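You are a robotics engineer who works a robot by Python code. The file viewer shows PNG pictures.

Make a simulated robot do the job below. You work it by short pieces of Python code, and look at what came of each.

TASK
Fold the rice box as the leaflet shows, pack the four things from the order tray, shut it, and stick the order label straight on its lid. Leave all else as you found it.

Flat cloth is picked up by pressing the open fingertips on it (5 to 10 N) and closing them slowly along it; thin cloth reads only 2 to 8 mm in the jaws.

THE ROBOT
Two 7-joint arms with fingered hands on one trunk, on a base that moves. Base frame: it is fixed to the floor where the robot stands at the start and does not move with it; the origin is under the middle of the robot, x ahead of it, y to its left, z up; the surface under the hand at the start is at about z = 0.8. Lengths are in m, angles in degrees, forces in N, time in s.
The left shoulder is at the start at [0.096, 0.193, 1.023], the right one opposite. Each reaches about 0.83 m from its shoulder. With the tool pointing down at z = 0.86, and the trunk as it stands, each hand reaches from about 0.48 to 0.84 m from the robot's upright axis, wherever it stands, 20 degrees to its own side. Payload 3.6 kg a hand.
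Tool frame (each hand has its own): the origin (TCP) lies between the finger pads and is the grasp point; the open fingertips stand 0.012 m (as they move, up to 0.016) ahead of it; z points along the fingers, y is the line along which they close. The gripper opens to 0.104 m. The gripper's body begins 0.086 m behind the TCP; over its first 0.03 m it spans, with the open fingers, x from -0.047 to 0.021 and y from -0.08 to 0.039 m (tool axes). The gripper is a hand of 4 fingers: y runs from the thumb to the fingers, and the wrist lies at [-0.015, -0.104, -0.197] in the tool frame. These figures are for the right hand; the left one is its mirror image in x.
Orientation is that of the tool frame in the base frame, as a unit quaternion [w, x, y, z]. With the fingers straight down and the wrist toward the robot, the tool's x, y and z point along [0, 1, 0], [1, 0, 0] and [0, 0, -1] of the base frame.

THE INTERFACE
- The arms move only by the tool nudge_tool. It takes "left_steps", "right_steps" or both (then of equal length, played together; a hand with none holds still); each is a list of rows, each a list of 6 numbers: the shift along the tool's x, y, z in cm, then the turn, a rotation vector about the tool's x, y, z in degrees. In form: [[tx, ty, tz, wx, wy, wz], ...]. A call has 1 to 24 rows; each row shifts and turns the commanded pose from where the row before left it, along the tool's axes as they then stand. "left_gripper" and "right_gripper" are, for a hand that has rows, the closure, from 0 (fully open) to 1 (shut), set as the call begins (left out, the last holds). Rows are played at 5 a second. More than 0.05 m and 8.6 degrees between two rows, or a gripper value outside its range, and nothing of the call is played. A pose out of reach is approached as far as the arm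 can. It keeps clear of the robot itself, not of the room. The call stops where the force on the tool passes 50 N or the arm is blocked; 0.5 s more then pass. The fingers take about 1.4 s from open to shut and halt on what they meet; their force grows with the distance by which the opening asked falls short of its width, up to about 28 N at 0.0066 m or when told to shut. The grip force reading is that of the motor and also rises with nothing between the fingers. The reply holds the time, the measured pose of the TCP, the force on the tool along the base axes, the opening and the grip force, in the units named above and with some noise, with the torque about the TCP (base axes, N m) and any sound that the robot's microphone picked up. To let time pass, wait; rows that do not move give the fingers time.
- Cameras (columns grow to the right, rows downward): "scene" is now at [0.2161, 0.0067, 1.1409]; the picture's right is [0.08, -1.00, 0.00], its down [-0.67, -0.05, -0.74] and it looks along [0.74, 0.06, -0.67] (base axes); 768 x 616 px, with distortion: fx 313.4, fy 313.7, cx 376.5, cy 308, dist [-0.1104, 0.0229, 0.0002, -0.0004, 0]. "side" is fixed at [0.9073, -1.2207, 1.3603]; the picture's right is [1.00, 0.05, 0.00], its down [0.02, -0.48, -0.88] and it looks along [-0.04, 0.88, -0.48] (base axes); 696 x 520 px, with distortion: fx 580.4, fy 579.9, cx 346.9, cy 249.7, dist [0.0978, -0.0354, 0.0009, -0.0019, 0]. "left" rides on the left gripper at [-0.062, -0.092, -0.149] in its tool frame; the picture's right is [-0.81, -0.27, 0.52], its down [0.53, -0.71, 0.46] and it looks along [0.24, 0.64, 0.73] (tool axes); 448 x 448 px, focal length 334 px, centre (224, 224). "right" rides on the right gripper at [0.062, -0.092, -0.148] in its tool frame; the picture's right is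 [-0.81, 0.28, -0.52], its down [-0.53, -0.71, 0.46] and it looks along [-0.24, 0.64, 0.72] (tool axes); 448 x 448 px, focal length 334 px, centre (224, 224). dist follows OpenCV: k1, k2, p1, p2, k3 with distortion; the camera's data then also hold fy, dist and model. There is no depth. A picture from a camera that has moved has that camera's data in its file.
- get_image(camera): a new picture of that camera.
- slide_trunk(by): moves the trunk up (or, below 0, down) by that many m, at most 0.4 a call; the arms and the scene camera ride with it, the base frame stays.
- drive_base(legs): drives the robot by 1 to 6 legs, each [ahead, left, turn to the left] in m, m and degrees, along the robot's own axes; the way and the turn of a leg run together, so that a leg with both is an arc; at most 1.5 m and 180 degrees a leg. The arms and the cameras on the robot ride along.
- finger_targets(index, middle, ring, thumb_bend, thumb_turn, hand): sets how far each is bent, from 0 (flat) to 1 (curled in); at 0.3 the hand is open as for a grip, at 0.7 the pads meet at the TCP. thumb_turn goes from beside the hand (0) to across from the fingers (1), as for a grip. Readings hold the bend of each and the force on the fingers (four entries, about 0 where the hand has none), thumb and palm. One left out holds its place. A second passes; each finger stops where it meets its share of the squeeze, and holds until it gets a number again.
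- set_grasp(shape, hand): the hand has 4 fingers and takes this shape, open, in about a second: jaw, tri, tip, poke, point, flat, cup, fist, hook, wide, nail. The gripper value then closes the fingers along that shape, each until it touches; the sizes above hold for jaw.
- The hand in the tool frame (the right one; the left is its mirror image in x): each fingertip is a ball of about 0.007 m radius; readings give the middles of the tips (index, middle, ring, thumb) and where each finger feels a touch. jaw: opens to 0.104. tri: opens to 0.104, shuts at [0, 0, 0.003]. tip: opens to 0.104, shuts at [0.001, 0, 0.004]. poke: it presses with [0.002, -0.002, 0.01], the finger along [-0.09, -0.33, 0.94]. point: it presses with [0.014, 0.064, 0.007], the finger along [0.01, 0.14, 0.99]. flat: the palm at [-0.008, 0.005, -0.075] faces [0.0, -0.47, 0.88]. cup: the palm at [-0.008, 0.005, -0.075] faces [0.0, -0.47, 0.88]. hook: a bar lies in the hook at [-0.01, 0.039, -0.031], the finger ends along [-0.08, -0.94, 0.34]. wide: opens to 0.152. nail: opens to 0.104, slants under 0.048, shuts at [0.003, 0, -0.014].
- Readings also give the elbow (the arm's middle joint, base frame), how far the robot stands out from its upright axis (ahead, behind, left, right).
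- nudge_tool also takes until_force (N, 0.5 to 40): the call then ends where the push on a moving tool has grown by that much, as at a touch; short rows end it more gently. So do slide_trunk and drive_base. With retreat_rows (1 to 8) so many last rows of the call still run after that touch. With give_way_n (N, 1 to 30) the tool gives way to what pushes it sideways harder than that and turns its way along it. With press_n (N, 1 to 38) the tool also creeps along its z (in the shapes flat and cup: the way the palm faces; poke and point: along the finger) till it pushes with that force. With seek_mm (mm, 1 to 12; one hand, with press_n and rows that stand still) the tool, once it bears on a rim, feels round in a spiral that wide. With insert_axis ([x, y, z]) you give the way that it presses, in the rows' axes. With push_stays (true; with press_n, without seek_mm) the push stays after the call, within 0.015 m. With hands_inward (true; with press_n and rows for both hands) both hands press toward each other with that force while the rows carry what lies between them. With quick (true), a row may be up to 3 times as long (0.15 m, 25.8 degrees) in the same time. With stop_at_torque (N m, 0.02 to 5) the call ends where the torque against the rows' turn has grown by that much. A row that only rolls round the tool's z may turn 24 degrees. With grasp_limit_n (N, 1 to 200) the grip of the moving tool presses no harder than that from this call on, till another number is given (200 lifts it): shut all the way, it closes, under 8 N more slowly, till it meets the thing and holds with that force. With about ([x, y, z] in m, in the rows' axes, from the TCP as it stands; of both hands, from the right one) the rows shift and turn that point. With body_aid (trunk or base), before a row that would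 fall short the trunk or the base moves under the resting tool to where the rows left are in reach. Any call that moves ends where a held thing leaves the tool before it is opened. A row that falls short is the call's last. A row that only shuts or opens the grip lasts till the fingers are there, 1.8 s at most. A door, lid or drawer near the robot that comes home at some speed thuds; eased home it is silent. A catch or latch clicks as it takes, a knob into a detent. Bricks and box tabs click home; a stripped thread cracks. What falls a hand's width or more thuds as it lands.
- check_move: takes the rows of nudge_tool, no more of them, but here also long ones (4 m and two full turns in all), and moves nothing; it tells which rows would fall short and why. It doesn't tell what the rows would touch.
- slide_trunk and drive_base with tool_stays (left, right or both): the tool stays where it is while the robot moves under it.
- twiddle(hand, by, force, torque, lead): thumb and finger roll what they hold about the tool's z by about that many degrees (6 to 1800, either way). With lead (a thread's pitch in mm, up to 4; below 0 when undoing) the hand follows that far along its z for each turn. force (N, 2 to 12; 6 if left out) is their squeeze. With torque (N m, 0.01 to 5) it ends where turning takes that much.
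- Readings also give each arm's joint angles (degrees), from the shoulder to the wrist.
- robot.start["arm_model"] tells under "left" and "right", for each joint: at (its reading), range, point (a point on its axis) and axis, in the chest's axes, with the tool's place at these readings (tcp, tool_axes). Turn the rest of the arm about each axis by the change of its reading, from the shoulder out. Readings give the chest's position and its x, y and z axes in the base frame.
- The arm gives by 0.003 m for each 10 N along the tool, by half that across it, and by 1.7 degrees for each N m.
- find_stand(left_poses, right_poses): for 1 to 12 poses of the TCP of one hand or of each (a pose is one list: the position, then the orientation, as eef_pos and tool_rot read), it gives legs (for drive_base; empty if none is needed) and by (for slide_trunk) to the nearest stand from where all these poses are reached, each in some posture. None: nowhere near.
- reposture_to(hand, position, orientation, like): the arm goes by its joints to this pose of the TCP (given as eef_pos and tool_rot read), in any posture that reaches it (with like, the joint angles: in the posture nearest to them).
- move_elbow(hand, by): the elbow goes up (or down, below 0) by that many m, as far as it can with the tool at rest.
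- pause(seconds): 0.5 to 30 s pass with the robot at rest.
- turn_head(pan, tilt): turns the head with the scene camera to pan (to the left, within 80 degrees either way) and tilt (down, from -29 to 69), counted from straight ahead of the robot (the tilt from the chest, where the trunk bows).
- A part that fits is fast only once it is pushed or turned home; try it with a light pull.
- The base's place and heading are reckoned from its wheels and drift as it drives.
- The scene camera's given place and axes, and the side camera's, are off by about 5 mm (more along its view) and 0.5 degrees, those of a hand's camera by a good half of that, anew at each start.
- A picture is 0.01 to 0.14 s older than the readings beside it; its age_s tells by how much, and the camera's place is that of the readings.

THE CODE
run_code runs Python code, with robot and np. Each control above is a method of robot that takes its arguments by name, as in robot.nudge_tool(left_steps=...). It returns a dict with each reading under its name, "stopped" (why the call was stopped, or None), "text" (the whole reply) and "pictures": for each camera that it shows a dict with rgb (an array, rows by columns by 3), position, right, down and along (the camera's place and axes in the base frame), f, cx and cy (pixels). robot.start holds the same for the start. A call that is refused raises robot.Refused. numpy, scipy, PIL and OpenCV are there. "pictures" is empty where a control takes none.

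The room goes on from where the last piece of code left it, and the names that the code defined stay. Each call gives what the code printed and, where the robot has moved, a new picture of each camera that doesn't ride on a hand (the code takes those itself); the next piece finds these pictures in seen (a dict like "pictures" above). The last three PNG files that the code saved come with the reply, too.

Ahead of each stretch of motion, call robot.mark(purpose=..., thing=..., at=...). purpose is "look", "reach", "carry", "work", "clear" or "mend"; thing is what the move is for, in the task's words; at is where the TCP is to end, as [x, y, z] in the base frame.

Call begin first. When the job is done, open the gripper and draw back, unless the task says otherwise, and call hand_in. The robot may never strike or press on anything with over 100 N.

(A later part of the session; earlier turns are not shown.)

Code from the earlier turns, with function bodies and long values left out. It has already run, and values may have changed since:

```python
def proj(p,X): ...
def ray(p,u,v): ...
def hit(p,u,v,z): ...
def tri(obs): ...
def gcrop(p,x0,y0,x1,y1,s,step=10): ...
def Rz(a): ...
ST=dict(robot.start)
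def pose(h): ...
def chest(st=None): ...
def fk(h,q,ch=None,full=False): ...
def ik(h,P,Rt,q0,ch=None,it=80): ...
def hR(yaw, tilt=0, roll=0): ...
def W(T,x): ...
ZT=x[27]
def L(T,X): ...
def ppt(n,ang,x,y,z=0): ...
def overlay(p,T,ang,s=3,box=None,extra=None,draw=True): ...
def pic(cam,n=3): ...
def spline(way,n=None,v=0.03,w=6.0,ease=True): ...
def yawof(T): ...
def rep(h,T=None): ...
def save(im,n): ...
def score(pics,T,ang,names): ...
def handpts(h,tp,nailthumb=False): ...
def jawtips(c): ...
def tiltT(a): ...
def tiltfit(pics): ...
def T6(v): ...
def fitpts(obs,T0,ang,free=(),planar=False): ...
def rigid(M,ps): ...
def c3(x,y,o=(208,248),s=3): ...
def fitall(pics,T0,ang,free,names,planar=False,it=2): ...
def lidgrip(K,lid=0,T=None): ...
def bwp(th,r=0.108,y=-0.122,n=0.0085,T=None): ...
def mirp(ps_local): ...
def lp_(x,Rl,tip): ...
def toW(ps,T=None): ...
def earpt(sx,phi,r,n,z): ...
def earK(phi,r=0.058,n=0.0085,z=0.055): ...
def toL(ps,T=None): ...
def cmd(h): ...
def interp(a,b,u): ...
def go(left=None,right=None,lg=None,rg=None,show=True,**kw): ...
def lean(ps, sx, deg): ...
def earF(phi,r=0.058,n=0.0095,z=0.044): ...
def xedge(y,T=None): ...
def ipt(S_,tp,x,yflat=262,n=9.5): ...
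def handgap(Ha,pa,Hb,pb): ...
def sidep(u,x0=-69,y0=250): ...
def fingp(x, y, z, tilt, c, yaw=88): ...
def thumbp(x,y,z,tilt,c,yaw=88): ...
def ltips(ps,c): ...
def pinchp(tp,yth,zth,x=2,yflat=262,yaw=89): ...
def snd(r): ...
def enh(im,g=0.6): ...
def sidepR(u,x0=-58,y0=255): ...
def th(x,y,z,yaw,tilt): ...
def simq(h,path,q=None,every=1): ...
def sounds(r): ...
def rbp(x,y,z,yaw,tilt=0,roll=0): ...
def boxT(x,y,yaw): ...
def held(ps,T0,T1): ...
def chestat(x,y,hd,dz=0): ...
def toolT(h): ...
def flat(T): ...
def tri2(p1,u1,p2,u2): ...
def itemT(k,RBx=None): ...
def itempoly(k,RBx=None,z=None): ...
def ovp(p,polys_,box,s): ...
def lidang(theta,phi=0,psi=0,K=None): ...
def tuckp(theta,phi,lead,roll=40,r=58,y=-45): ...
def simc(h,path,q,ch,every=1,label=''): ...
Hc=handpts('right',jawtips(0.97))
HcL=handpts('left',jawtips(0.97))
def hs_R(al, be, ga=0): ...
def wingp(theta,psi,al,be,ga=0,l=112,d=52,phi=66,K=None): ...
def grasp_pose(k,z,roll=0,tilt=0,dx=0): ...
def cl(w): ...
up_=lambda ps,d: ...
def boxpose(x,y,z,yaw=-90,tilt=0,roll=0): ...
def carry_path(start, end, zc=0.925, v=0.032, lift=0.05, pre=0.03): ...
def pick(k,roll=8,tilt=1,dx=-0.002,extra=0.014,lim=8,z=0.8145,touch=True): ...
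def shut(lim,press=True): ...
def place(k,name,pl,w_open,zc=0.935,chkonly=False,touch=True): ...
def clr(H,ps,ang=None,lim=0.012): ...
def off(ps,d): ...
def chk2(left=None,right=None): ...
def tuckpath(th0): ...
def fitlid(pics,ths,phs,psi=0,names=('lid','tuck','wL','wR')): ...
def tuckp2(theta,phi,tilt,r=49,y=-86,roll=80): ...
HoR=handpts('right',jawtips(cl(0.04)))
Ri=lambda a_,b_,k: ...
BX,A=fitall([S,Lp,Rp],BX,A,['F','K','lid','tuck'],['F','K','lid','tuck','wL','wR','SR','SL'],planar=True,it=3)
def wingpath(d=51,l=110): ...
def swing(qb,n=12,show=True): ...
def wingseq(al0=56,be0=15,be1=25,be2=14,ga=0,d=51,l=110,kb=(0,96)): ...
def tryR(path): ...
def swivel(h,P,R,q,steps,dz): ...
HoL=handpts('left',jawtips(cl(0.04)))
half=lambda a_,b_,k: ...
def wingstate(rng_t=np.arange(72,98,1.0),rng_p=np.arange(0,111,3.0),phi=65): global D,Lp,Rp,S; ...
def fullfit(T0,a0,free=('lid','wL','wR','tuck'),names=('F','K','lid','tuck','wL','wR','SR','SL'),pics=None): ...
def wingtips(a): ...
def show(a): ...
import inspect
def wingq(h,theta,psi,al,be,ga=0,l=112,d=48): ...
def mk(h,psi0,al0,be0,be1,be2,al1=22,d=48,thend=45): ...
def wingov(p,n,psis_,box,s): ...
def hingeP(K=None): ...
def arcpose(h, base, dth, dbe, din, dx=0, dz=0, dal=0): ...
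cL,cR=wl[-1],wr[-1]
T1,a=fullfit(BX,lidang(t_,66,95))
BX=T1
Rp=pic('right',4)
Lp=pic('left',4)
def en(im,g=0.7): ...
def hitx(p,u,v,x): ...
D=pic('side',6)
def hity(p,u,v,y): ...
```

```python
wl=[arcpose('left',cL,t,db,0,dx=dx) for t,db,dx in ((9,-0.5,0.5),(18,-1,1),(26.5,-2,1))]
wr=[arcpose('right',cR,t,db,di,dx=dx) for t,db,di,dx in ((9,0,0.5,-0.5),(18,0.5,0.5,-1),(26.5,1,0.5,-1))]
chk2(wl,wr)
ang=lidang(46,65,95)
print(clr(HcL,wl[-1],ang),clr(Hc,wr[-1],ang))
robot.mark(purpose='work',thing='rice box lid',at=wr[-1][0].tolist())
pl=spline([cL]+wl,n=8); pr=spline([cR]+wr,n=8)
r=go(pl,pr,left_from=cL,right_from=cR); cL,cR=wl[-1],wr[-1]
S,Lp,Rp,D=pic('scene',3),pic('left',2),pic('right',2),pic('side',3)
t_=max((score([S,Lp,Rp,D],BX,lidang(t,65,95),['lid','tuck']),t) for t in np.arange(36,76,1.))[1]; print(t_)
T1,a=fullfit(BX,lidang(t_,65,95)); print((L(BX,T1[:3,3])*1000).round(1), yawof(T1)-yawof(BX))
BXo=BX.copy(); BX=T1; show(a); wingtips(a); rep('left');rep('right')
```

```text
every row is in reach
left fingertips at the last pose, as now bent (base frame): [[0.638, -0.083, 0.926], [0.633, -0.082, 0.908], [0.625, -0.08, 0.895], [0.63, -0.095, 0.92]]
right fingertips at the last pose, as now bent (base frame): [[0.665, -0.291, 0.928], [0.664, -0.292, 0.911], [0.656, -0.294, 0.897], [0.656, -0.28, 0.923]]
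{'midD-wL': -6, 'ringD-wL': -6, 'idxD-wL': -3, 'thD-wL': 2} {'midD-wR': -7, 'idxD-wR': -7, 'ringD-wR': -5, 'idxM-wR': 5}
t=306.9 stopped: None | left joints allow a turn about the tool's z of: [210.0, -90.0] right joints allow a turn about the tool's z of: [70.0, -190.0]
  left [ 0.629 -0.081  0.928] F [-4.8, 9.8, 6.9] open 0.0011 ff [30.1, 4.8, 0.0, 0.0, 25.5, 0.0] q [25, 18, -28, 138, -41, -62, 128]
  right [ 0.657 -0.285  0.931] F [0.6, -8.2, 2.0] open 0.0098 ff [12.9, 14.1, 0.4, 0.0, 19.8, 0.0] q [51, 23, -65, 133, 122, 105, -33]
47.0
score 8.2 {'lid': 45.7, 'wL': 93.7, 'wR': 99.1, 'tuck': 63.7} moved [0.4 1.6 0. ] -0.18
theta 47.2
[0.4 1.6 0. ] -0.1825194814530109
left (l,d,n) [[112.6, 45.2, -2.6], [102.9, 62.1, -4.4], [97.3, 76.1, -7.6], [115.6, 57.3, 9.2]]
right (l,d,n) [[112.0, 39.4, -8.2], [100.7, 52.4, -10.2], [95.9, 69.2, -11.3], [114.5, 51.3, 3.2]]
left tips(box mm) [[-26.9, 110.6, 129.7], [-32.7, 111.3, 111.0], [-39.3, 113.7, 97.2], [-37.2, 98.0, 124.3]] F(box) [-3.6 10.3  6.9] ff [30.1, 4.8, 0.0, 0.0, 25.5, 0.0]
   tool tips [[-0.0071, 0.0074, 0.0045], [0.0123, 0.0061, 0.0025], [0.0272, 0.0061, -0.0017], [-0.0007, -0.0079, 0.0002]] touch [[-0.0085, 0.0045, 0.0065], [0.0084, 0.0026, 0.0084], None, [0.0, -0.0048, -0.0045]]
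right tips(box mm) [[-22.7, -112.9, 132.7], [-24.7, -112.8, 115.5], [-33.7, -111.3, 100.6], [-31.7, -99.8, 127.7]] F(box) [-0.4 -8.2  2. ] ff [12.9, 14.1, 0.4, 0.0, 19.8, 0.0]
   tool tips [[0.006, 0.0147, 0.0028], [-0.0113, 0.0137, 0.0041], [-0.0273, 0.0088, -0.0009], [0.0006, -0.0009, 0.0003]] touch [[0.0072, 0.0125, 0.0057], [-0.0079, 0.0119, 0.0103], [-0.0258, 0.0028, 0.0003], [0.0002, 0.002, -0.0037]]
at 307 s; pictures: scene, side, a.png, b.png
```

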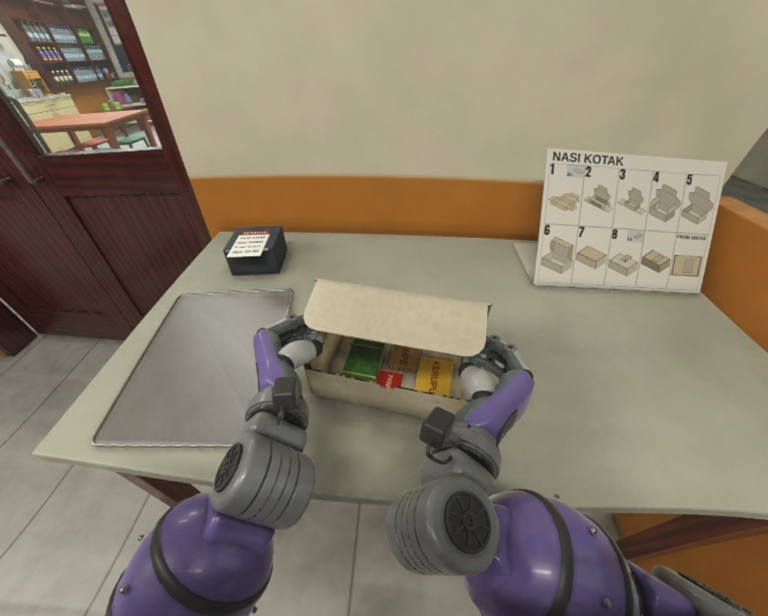

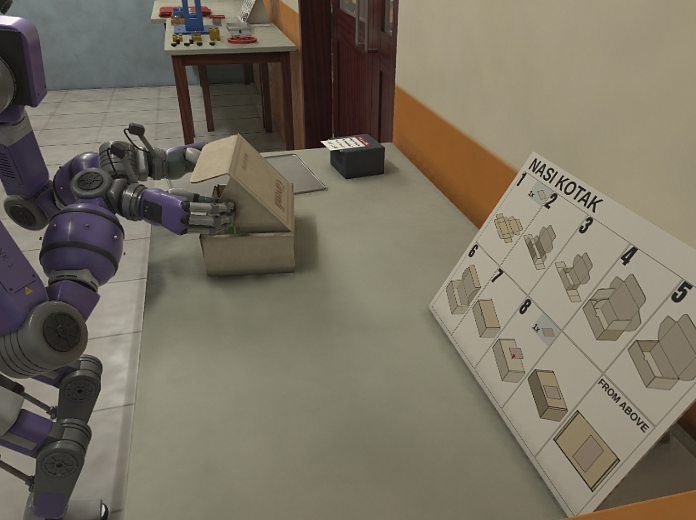

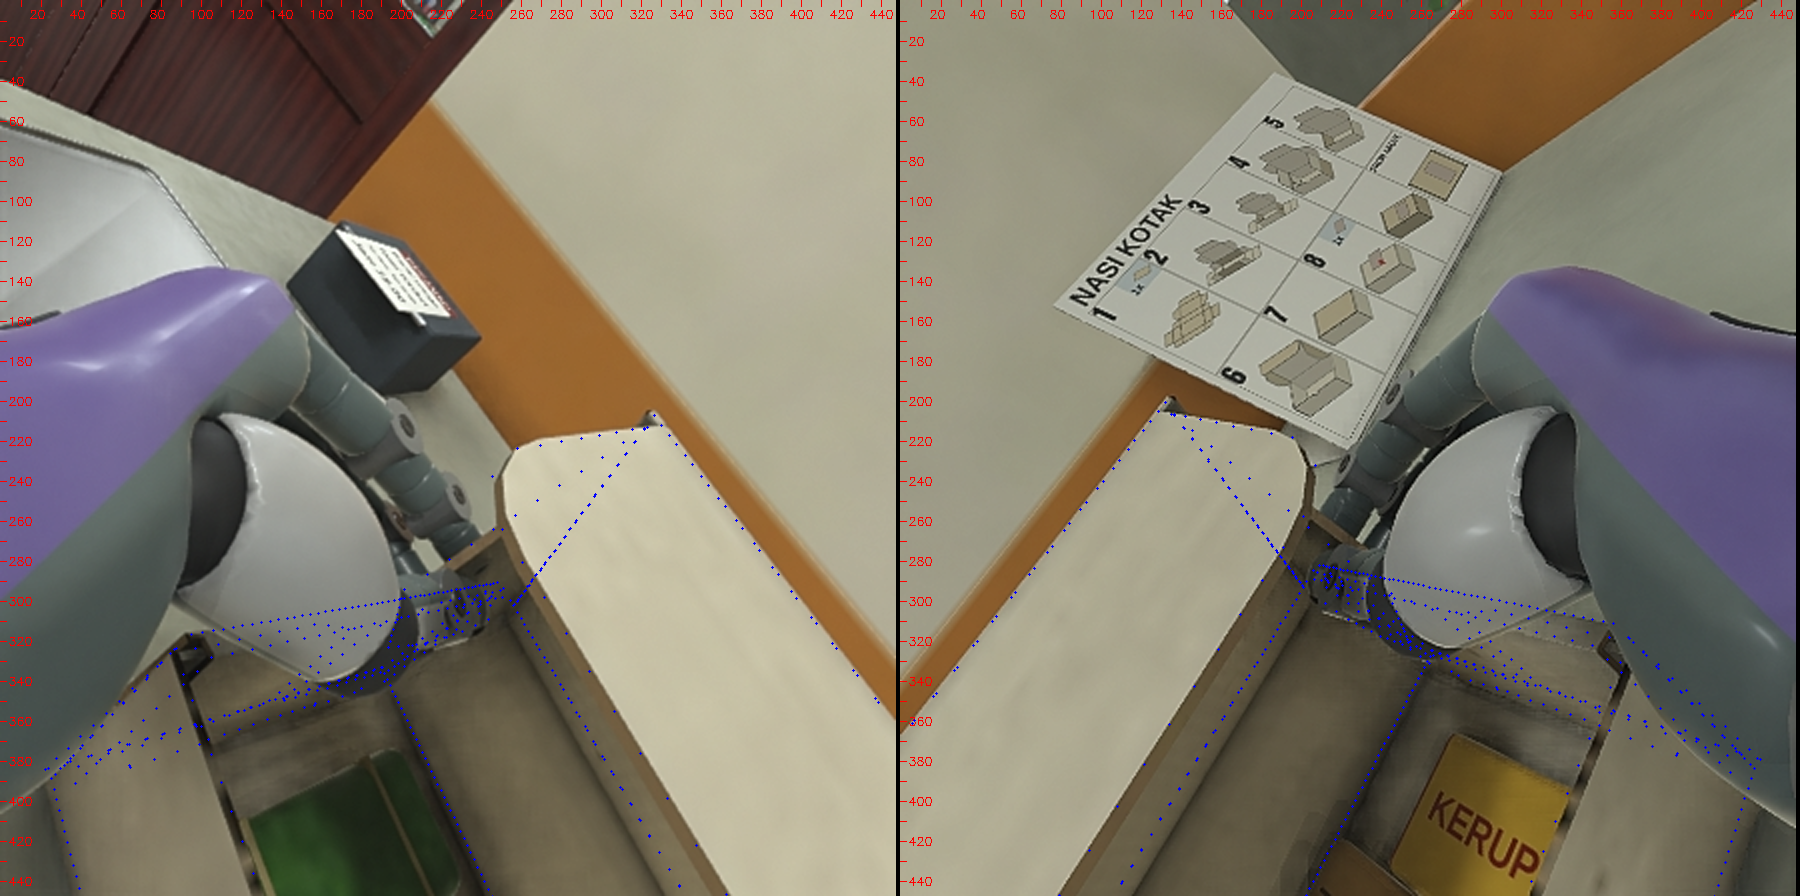

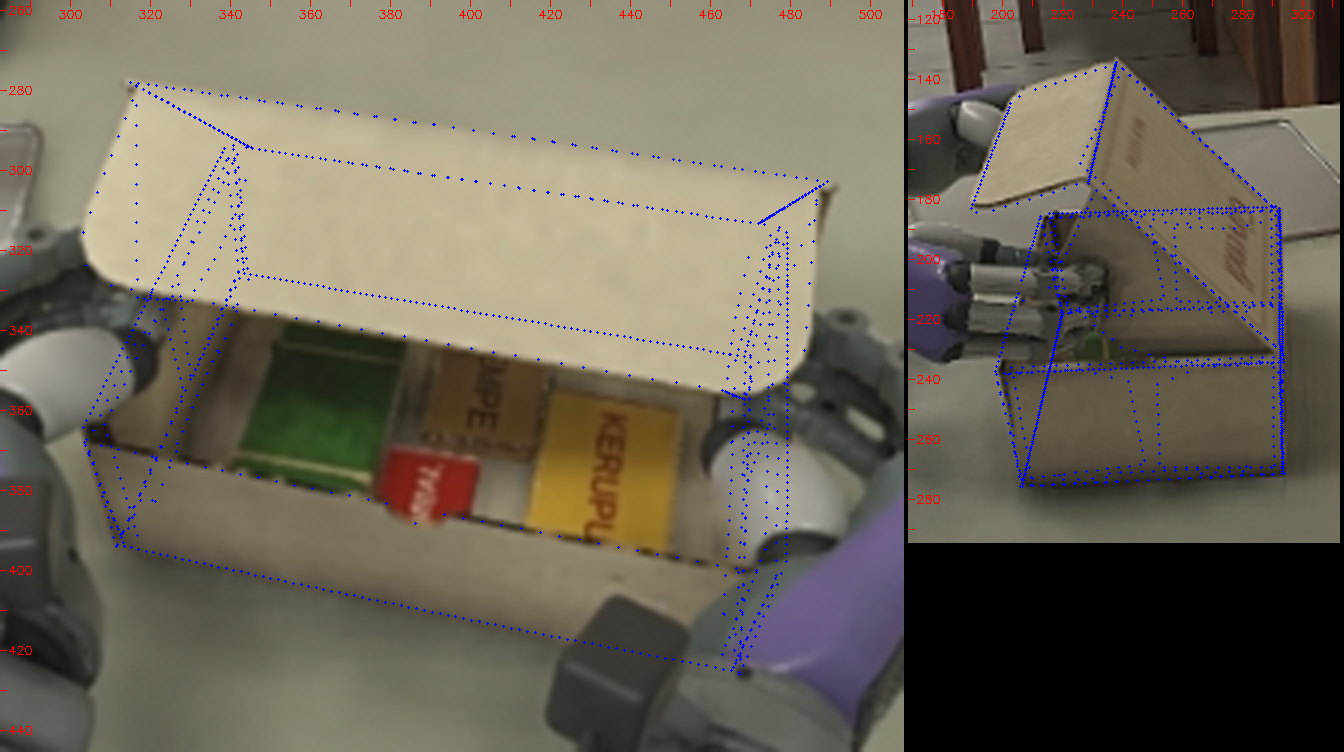

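```python
A['tuck']=64.0
def vcup(theta,phi,rt,rf,y=0,tilt_add=0):
    C=hingeP()+0.154*np.array([-np.cos(np.radians(theta)),0,np.sin(np.radians(theta))]); C[1]=y/1000
    t=np.radians(theta); u=np.radians(theta-phi)
    Pf=C+rf/1000*np.array([np.cos(t),0,-np.sin(t)])+0.010*np.array([np.sin(t),0,np.cos(t)])
    Pt=C+rt/1000*np.array([-np.cos(u),0,np.sin(u)])+0.010*np.array([np.sin(u),0,np.cos(u)])
    dv=Pf-Pt; dist=np.linalg.norm(dv); tilt=np.degrees(np.arctan2(dv[2],dv[0]))+tilt_add
    c=(0.119-dist)/(0.119-0.015)
    tp=jawtips(c); R=hR(0,tilt)
    return toW(lp_(Pf,R,[0,tp[1][1],0.005])),c,tilt
VS=[(47,64,52,38),(43,85,50,38),(37,103,48,38),(29,112,46,38),(22,110,44,38)]
for v in VS:
    w,c,t=vcup(*v); print(v,round(c,2),round(t),(L(BX,w[0])*1000).round(),clr(handpts('right',jawtips(c)),w,lidang(v[0],v[1],90)))
def vpath(h):
    sg=1 if h=='left' else -1
    p,R=pose(h); P0=L(BX,p)*1000
    w1=(W(BX,(P0+[-40,sg*6,2])/1000),R); w2=(W(BX,(P0+[-85,sg*10,10])/1000),R)
    tgt=vcup(47,64,52,38,y=sg*15)[0]
    w3=(W(BX,np.array([-150,sg*95,185])/1000),interp(w2,tgt,0.3)[1])
    w4=(W(BX,np.array([-115,sg*55,235])/1000),interp(w2,tgt,0.65)[1])
    w5=(W(BX,np.array([-45,sg*20,222])/1000),interp(w2,tgt,0.97)[1])
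    return [w1,w2,w3,w4,w5,tgt]+[vcup(*v,y=sg*15)[0] for v in VS[1:]]
for h in ('right','left'):
    P=vpath(h); print(h); 
    simc(h,spline([pose(h)]+P,n=40),ST[h+'_joint angles'],chest(),4,h)
    chk2(**{h:P})
print(np.round(robot.start['arm_model']['right']['range']).tolist())
```

```text
(47, 64, 52, 38) 0.31 -10 [-30.   0. 182.] {'idxD-lid': 1, 'midD-lid': 1, 'thD-tuck': 1, 'ringD-lid': 5}
(43, 85, 50, 38) 0.39 5 [-34.   0. 166.] {'idxD-lid': 1, 'midD-lid': 1, 'thD-tuck': 1, 'ringD-lid': 4}
(37, 103, 48, 38) 0.47 21 [-38.  -0. 148.] {'idxD-lid': 1, 'midD-lid': 1, 'thD-tuck': 1, 'ringD-lid': 4}
(29, 112, 46, 38) 0.53 33 [-43.   0. 130.] {'midD-lid': 0, 'idxD-lid': 1, 'thD-tuck': 1, 'ringD-lid': 3}
(22, 110, 44, 38) 0.53 37 [-49.  -0. 116.] {'idxD-lid': 1, 'midD-lid': 1, 'thD-tuck': 1, 'ringD-lid': 3}
right
right 0 [ 44.  20. -62. 135. 116. 101. -36.] err 0 wrist [-270.  -81.  147.]
right 4 [ 21.  13. -59. 143.  98.  88. -44.] err 0 wrist [-338.  -88.  156.]
right 8 [ 16.   3. -61. 144.  95.  83. -63.] err 32 wrist [-356.  -72.  182.]
right 12 [  11.  -21.  -62.  144.   94.   80. -101.] err 61 wrist [-345.  -40.  261.]
right 16 [  47.  -23.  -49.  144.  118.  115. -132.] err 59 wrist [-287.  -56.  333.]
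right 20 [  48.  -23.  -35.  144.  137.  115. -151.] err 67 wrist [-243.  -86.  331.]
right 24 [  60.  -23.  -21.  129.  148.  115. -172.] err 83 wrist [-158.  -80.  346.]
right 28 [  62.  -23.  -24.  119.  148.  115. -166.] err 44 wrist [-130.  -38.  333.]
right 32 [  59.  -19.  -34.  126.  143.  115. -162.] err 0 wrist [-182.  -30.  327.]
right 36 [  52.   -7.  -46.  131.  138.  103. -150.] err 0 wrist [-223.  -30.  267.]
right 39 [  45.    1.  -54.  131.  128.   91. -139.] err 0 wrist [-252.  -30.  209.]
right hand would fall short: row 3, 4, 5, 6, 7, 8 (row 3: joint 4 at its end (1 is at the shoulder); short by 0.059 m and 32.0 degrees; the last pose is in reach with the trunk moved by -0.05 m; with body_aid the robot looks for a place from which the rows are in reach)
right fingertips at the last pose, as now bent (base frame): [[0.638, -0.193, 0.924], [0.642, -0.21, 0.923], [0.637, -0.227, 0.924], [0.627, -0.2, 0.916]]
left
left 0 [ 21.  18. -26. 141. -41. -60. 127.] err 0 wrist [-271.   76.  148.]
left 4 [  2.  12. -21. 144. -55. -43. 133.] err 31 wrist [-325.   74.  119.]
left 8 [  1.  18. -17. 144. -46. -37. 123.] err 76 wrist [-329.  101.  113.]
left 12 [ 39.  58.  -6. 144.  40. -63.  98.] err 113 wrist [-245.  215.  274.]
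left 16 [  88.   37.  -28.  144.   53. -115.   98.] err 61 wrist [-234.  123.  402.]
left 20 [ 106.   43.  -49.  143.   63. -106.   97.] err 0 wrist [-235.   91.  410.]
left 24 [125.  36. -70. 122.  73. -97.  79.] err 0 wrist [-141.   51.  431.]
left 28 [126.  34. -82. 119.  66. -89.  76.] err 0 wrist [-121.   30.  379.]
left 32 [123.  37. -88. 134.  42. -89.  88.] err 0 wrist [-181.   30.  327.]
left 36 [114.  38. -95. 141.  15. -94.  93.] err 0 wrist [-223.   30.  267.]
left 39 [102.  38. -99. 143. -11. -96.  92.] err 0 wrist [-252.   30.  209.]
left hand would fall short: row 1, 2, 3, 4, 5, 6, 7, 8, 9 (row 1: joint 4 at its end (1 is at the shoulder); short by 0.006 m and 0.0 degrees; the last pose is in reach with the trunk moved by 0.1 m; with body_aid the robot looks for a place from which the rows are in reach)
left fingertips at the last pose, as now bent (base frame): [[0.635, -0.183, 0.917], [0.632, -0.164, 0.917], [0.627, -0.149, 0.921], [0.62, -0.177, 0.91]]
[[-66.0, 170.0], [-23.0, 147.0], [-147.0, 147.0], [2.0, 144.0], [-164.0, 164.0], [-115.0, 115.0], [-172.0, 172.0]]
at 307 s; pictures: scene, side
```

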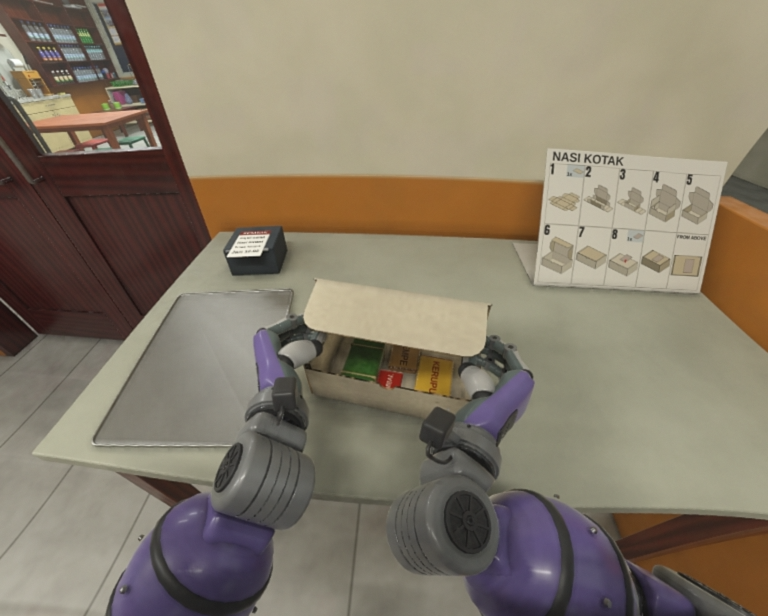

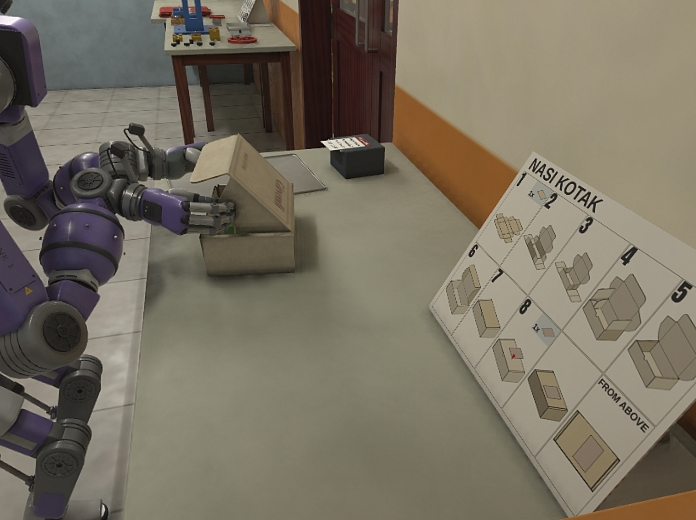

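```python
def yawabout(h,ps_,dal,shift,pt=None):
    sg=1 if h=='left' else -1; p,R=ps_; pt=np.zeros(3) if pt is None else pt
    Rn=Rz(-sg*dal)@R; X=p+R@pt+BX[:3,:3]@np.array([shift[0],sg*shift[1],shift[2]])/1000
    return (X-Rn@pt,Rn)
def vpath(h,y=25,t0=4):
    sg=1 if h=='left' else -1
    b=pose(h)
    w1=yawabout(h,b,6,(-20,6,1)); w2=yawabout(h,b,14,(-42,20,3)); w3=yawabout(h,b,18,(-46,62,14))
    tgt=vcup(47,64,52,38,y=sg*y,tilt_add=t0+10)[0]
    w4=(W(BX,np.array([-55,sg*175,195])/1000),interp(w3,tgt,0.3)[1])
    w5=(W(BX,np.array([-35,sg*125,235])/1000),interp(w3,tgt,0.7)[1])
    w6=(W(BX,np.array([-28,sg*(y+15),218])/1000),interp(w3,tgt,0.97)[1])
    return [w1,w2,w3,w4,w5,w6,tgt]+[vcup(*v,y=sg*y)[0] for v in VS[1:]]
for h in ('right','left'):
    P=vpath(h); print(h); 
    simc(h,spline([pose(h)]+P,n=40),ST[h+'_joint angles'],chest(),4,h)
    chk2(**{h:P})
    H=HoR if h=='right' else HoL
    for w in spline([pose(h)]+P[:6],n=16): print((L(BX,w[0])*1000).round(),clr(H,w,lidang(47,64,89)))
```

```text
right
right 0 [ 45.  23. -61. 136. 120.  99. -35.] err 0 wrist [-264.  -92.  147.]
right 4 [ 28.  31. -52. 144. 120.  79. -35.] err 12 wrist [-291. -149.  137.]
right 8 [ 26.  46. -45. 144. 125.  70. -26.] err 50 wrist [-270. -207.  122.]
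right 12 [ 61.  69. -56. 144. 164.  65. -30.] err 85 wrist [-191. -259.  196.]
right 16 [ 151.   70. -147.  144.  164.   58.  -14.] err 89 wrist [-177. -283.  228.]
right 20 [ 153.   62. -147.  144.  164.   60.  -23.] err 104 wrist [-174. -263.  234.]
right 24 [ 170.   57. -147.  144.  164.   37.  -25.] err 70 wrist [-161. -248.  307.]
right 28 [ 159.   19. -116.  122.   74.  -74.  113.] err 0 wrist [-149.  -43.  374.]
right 32 [ 141.   19. -108.  129.   51.  -96.  121.] err 0 wrist [-191.  -40.  314.]
right 36 [ 134.   14. -112.  133.   34. -110.  127.] err 0 wrist [-227.  -40.  261.]
right 39 [ 137.    3. -126.  133.   32. -115.  143.] err 0 wrist [-252.  -40.  209.]
right hand would fall short: row 2, 3, 4, 5, 6, 7, 8, 9, 10 (row 2: joint 4 at its end (1 is at the shoulder); short by 0.013 m and 4.0 degrees; another posture of the arm reaches the last pose; with body_aid the robot looks for a place from which the rows are in reach)
right fingertips at the last pose, as now bent (base frame): [[0.64, -0.203, 0.924], [0.643, -0.22, 0.923], [0.638, -0.237, 0.924], [0.628, -0.21, 0.916]]
[ -49. -106.  128.] {'idxD-wR': 6, 'midD-wR': 7, 'ringD-wR': 11}
[ -68. -113.  129.] {'idxD-wR': 12}
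[ -75. -133.  132.] {}
[ -78. -163.  142.] {}
[ -74. -168.  155.] {}
[ -66. -172.  173.] {}
[ -57. -175.  190.] {}
[ -52. -174.  203.] {}
[ -46. -166.  216.] {}
[ -41. -153.  227.] {}
[ -37. -138.  233.] {}
[ -35. -122.  235.] {}
[ -33. -104.  233.] {}
[-31. -84. 230.] {}
[-29. -62. 225.] {}
[-28. -40. 218.] {}
left
left 0 [ 22.  20. -25. 141. -37. -58. 126.] err 0 wrist [-266.   87.  148.]
left 4 [ 11.  30.  -9. 144. -16. -41. 121.] err 7 wrist [-295.  154.  144.]
left 8 [  9.  44.   5. 144.   8. -38. 114.] err 5 wrist [-292.  220.  180.]
left 12 [ 23.  60.   5. 144.  28. -50. 104.] err 2 wrist [-263.  237.  253.]
left 16 [ 53.  69. -12. 141.  45. -61.  92.] err 0 wrist [-232.  231.  321.]
left 20 [ 85.  58. -32. 136.  55. -82.  77.] err 0 wrist [-198.  191.  379.]
left 24 [107.  45. -54. 129.  56. -95.  72.] err 0 wrist [-163.  109.  404.]
left 28 [117.  37. -73. 126.  55. -94.  75.] err 0 wrist [-149.   43.  375.]
left 32 [115.  39. -83. 136.  35. -91.  84.] err 0 wrist [-191.   40.  314.]
left 36 [108.  41. -90. 142.  11. -93.  88.] err 0 wrist [-227.   40.  261.]
left 39 [ 96.  41. -94. 143. -12. -94.  88.] err 0 wrist [-252.   40.  209.]
left hand would fall short: row 2, 4 (row 2: joint 4 at its end (1 is at the shoulder); short by 0.014 m and 4.0 degrees; another posture of the arm reaches the last pose; with body_aid the robot looks for a place from which the rows are in reach)
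left fingertips at the last pose, as now bent (base frame): [[0.634, -0.173, 0.916], [0.631, -0.154, 0.917], [0.626, -0.139, 0.921], [0.619, -0.167, 0.91]]
[-52. 111. 124.] {'midD-wL': 11}
[-70. 119. 126.] {}
[-79. 138. 129.] {}
[-81. 168. 138.] {}
[-77. 173. 153.] {}
[-68. 175. 171.] {}
[-58. 175. 190.] {}
[-51. 173. 203.] {}
[-46. 165. 216.] {}
[-41. 152. 227.] {}
[-38. 137. 233.] {}
[-34. 122. 235.] {}
[-32. 105. 233.] {}
[-30.  84. 230.] {}
[-29.  62. 225.] {}
[-28.  40. 218.] {}
at 307 s; pictures: scene, side
```

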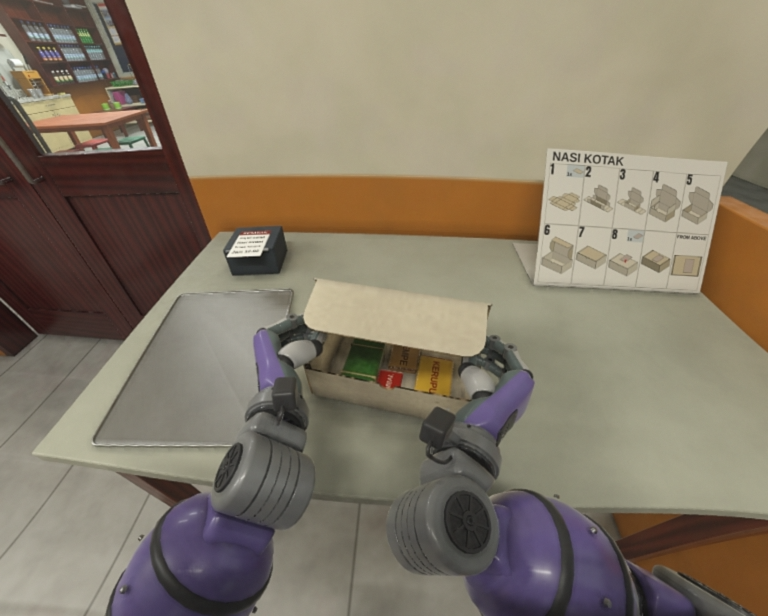

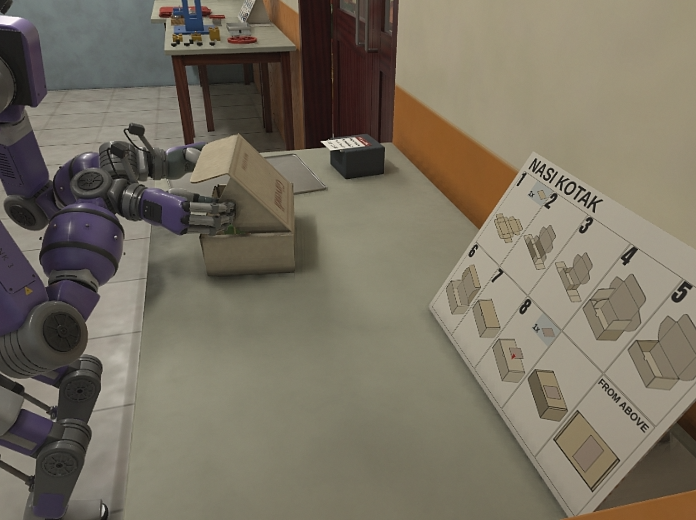

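```python
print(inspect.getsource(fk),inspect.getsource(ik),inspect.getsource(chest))
for h in ('left','right'):
    q=np.array(ST[h+'_joint angles']); pts=fk(h,q,chest(),True)[2]
    print(h,[(L(BX,p_)*1000).round().tolist() for p_ in pts])
    for q4 in (133,138,144):
        q2=q.copy(); q2[3]=q4; pts=fk(h,q2,chest(),True)[2]; print(q4,round(np.linalg.norm(pts[5]-pts[1])*1000))
print(ST['chest position'],ST['chest axes'],ST['trunk travel left (down, up)'])
```

```text
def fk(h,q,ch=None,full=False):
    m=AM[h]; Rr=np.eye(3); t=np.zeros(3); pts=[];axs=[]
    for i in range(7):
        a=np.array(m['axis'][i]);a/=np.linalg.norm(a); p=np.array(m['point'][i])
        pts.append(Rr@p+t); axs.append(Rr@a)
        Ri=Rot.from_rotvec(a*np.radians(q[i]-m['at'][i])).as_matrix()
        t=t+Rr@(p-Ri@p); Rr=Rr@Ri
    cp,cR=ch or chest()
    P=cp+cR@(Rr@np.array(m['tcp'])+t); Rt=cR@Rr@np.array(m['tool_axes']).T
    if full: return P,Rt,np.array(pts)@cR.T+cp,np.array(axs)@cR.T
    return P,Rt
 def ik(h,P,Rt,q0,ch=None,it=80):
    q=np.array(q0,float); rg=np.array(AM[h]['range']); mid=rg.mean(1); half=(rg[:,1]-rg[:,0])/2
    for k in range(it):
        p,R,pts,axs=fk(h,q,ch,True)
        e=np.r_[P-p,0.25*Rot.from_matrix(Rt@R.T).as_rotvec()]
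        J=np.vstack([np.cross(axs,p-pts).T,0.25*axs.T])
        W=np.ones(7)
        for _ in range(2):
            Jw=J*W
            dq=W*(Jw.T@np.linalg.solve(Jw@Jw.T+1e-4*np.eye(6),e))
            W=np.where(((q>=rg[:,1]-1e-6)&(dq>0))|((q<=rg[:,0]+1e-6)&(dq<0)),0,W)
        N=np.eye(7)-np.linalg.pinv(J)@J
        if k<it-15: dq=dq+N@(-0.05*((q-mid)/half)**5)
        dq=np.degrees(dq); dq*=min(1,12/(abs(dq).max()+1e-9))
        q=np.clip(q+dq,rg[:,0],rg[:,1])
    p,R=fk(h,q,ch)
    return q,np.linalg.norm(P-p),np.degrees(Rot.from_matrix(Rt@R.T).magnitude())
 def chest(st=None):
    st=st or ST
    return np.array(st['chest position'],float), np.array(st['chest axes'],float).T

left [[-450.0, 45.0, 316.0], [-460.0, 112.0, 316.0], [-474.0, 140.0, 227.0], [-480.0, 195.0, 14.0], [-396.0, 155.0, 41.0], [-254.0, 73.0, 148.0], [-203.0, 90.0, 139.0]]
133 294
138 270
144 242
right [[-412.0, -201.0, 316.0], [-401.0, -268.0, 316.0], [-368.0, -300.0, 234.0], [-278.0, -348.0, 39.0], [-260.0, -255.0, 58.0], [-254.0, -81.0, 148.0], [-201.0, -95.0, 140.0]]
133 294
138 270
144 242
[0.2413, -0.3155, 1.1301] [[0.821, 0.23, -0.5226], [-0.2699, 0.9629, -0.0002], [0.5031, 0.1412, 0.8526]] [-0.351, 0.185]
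at 307 s; pictures: none, as the robot has not moved
```

```python
SHL=fk('left',ST['left_joint angles'],chest(),True)[2][1]; SHR=fk('right',ST['right_joint angles'],chest(),True)[2][1]
def wd(h,ps_):
    w=ps_[0]+ps_[1]@np.array([0.015 if h=='left' else -0.015,-0.104,-0.197]); return round(np.linalg.norm(w-(SHL if h=='left' else SHR))*1000)
relL=yawabout('left',pose('left'),0,(0,3.5,0.5)); relR=yawabout('right',pose('right'),0,(0,3.5,0))
YV=2
tgt=vcup(47,64,52,38,y=YV)[0]; tgt=(tgt[0]+[0,0,0.002],tgt[1])
w1=yawabout('left',relL,1,(-14,3,0)); w2=yawabout('left',relL,4,(-24,20,1)); w3=yawabout('left',relL,8,(-20,62,8))
w4=(W(BX,np.array([-25,190,185])/1000),interp(w3,tgt,0.25)[1])
w5=(W(BX,np.array([-22,135,232])/1000),interp(w3,tgt,0.62)[1])
w6=(W(BX,np.array([-26,35,222])/1000),interp(w3,tgt,0.95)[1])
PL=[w1,w2,w3,w4,w5,w6,tgt]
chk2(left=[relL]+PL+[vcup(*v,y=YV)[0] for v in VS[1:]])
HL66=handpts('left',jawtips(0.66)); HL31=handpts('left',jawtips(0.31))
pl=spline([relL]+PL,n=22)
for w in pl: print((L(BX,w[0])*1000).round(),wd('left',w),clr(HL66,w,lidang(47,64,88),0.02),clr(HL31,w,lidang(47,64,88),0.02))
```

```text
left hand would fall short: row 12 (row 12: the arm would meet the other arm; short by 0.006 m and 2.0 degrees; the last pose is in reach with the trunk moved by 0.1 m; with body_aid the robot looks for a place from which the rows are in reach)
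left fingertips at the last pose, as now bent (base frame): [[0.636, -0.196, 0.916], [0.633, -0.177, 0.917], [0.628, -0.162, 0.921], [0.622, -0.19, 0.91]]
[-54. 116. 124.] 251 {'midD-wL': 14, 'idxD-wL': 15, 'thD-wL': 16, 'ringD-wL': 16} {}
[-58. 137. 126.] 245 {'thD-wL': 5} {'thD-wL': 19}
[-56. 163. 130.] 249 {'thD-wL': 19} {'thD-wL': 14}
[-54. 175. 135.] 248 {} {}
[-48. 181. 145.] 247 {} {}
[-40. 186. 158.] 250 {} {}
[-31. 189. 172.] 256 {} {}
[-25. 190. 185.] 263 {} {}
[-23. 187. 196.] 270 {} {}
[-22. 180. 207.] 277 {} {}
[-22. 169. 218.] 285 {} {}
[-22. 156. 226.] 294 {} {}
[-22. 142. 231.] 305 {} {}
[-22. 129. 232.] 316 {} {}
[-22. 113. 231.] 327 {} {}
[-22.  95. 230.] 338 {} {}
[-23.  77. 228.] 349 {} {}
[-24.  60. 226.] 360 {} {}
[-25.  44. 224.] 371 {} {}
[-27.  30. 220.] 379 {'idxD-lid': 19, 'midD-lid': 20, 'idxD-tuck': 20} {}
[-28.  16. 204.] 381 {'idxD-lid': 7, 'midD-lid': 7, 'idxD-tuck': 10, 'midD-tuck': 10} {'idxD-lid': 18, 'midD-lid': 18}
[-30.   2. 184.] 383 {'midD-lid': -8, 'idxD-lid': -8, 'ringD-lid': -5, 'thD-tuck': -5} {'midD-lid': 2, 'idxD-lid': 3, 'thD-tuck': 3, 'ringD-lid': 6}
at 307 s; pictures: scene, side
```

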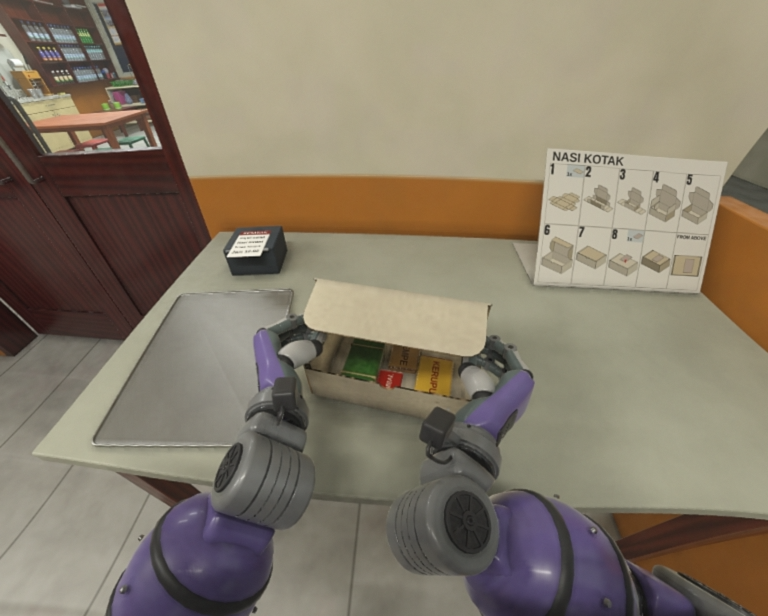

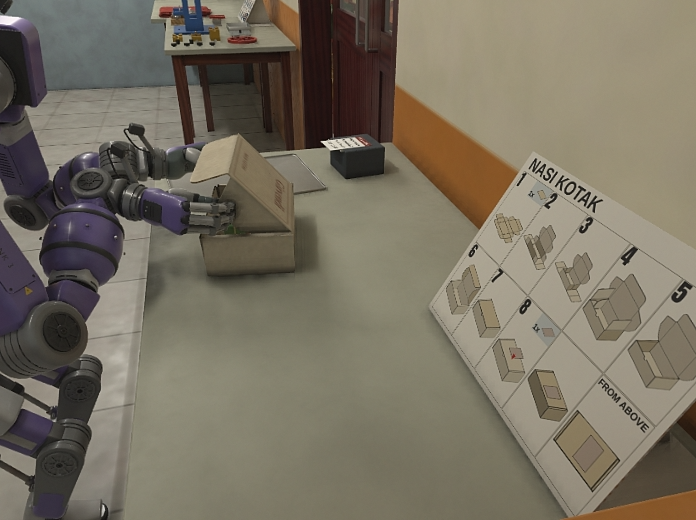

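```python
robot.mark(purpose='work',thing='rice box lid wings',at=relR[0].tolist())
r=go([interp(cL,relL,0.5),relL],[interp(cR,relR,0.5),relR],lg=1.0,rg=1.0,left_from=cL,right_from=cR,grasp_limit_n=8)
robot.mark(purpose='reach',thing='rice box lid and front flap',at=tgt[0].tolist())
r=go([relL,relL]+pl[:7],lg=0.64,left_from=relL,grasp_limit_n=200)
if not r['stopped']:
    r=go(pl[7:20],lg=0.31,left_from=pl[6])
S,Lp,Rp,D=pic('scene',3),pic('left',2),pic('right',2),pic('side',3)
t_=max((score([S,Lp,Rp,D],BX,lidang(t,64,90),['lid','tuck']),t) for t in np.arange(36,76,1.))[1]; print(t_)
T1,a=fullfit(BX,lidang(t_,64,90)); print((L(BX,T1[:3,3])*1000).round(1), yawof(T1)-yawof(BX))
BXo=BX.copy(); BX=T1; show(a); rep('right')
```

```text
t=307.7 stopped: None | left joints allow a turn about the tool's z of: [170.0, -90.0] right joints allow a turn about the tool's z of: [70.0, -170.0]
  left [ 0.627 -0.078  0.928] F [0.1, 4.3, 1.7] open 0.0018 ff [11.1, 0.8, 0.0, 0.0, 8.1, 0.1] q [25, 18, -27, 139, -41, -62, 128]
  right [ 0.656 -0.289  0.933] F [0.3, -3.3, -0.3] open 0.009 ff [1.0, 8.7, 0.0, 0.0, 6.4, 0.1] q [48, 22, -62, 134, 120, 103, -35]
t=311.0 stopped: None | left joints allow a turn about the tool's z of: [350.0, -90.0]
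  left [ 0.623 -0.001  0.975] F [0.3, 0.0, 0.2] open 0.0395 ff [0.0, 0.0, 0.0, 0.0, 0.0, 0.1] q [34, 63, -12, 141, 11, -54, 125]
  right [ 0.656 -0.287  0.932] F [0.5, -2.2, 1.0] open 0.0098 ff [0.0, 5.5, 0.0, 0.0, 4.0, 0.0] q [48, 22, -62, 134, 120, 103, -35]
t=314.2 stopped: None | left joints allow a turn about the tool's z of: [150.0, -140.0]
  left [ 0.645 -0.156  1.024] F [0.6, 0.2, 1.0] open 0.0691 ff [0.0, 0.0, 0.0, 0.0, 0.0, 0.0] q [118, 32, -64, 113, 69, -102, 68]
  right [ 0.656 -0.287  0.933] F [-0.8, -2.1, 1.4] open 0.0098 ff [0.0, 5.6, 0.0, 0.0, 4.2, 0.0] q [48, 22, -62, 134, 120, 102, -35]
48.0
score 7.6 {'lid': 44.1, 'wL': 86.7, 'wR': 92.7, 'tuck': 64.9} moved [-4.   6.7  0. ] -0.43
theta 48.8
[-4.   6.7  0. ] -0.4333326368029313
right tips(box mm) [[-18.7, -121.5, 134.5], [-22.7, -119.0, 118.0], [-29.6, -119.3, 102.0], [-28.4, -104.5, 128.1]] F(box) [-1.  -2.   1.4] ff [0.0, 5.6, 0.0, 0.0, 4.2, 0.0]
   tool tips [[0.0063, 0.0154, 0.0023], [-0.0104, 0.0113, 0.0026], [-0.0273, 0.0088, -0.0009], [-0.0003, -0.0041, 0.0012]] touch [None, [-0.0069, 0.0081, 0.0088], None, [0.0001, 0.0012, -0.0021]]
at 314 s; pictures: scene, side, a.png, b.png
```

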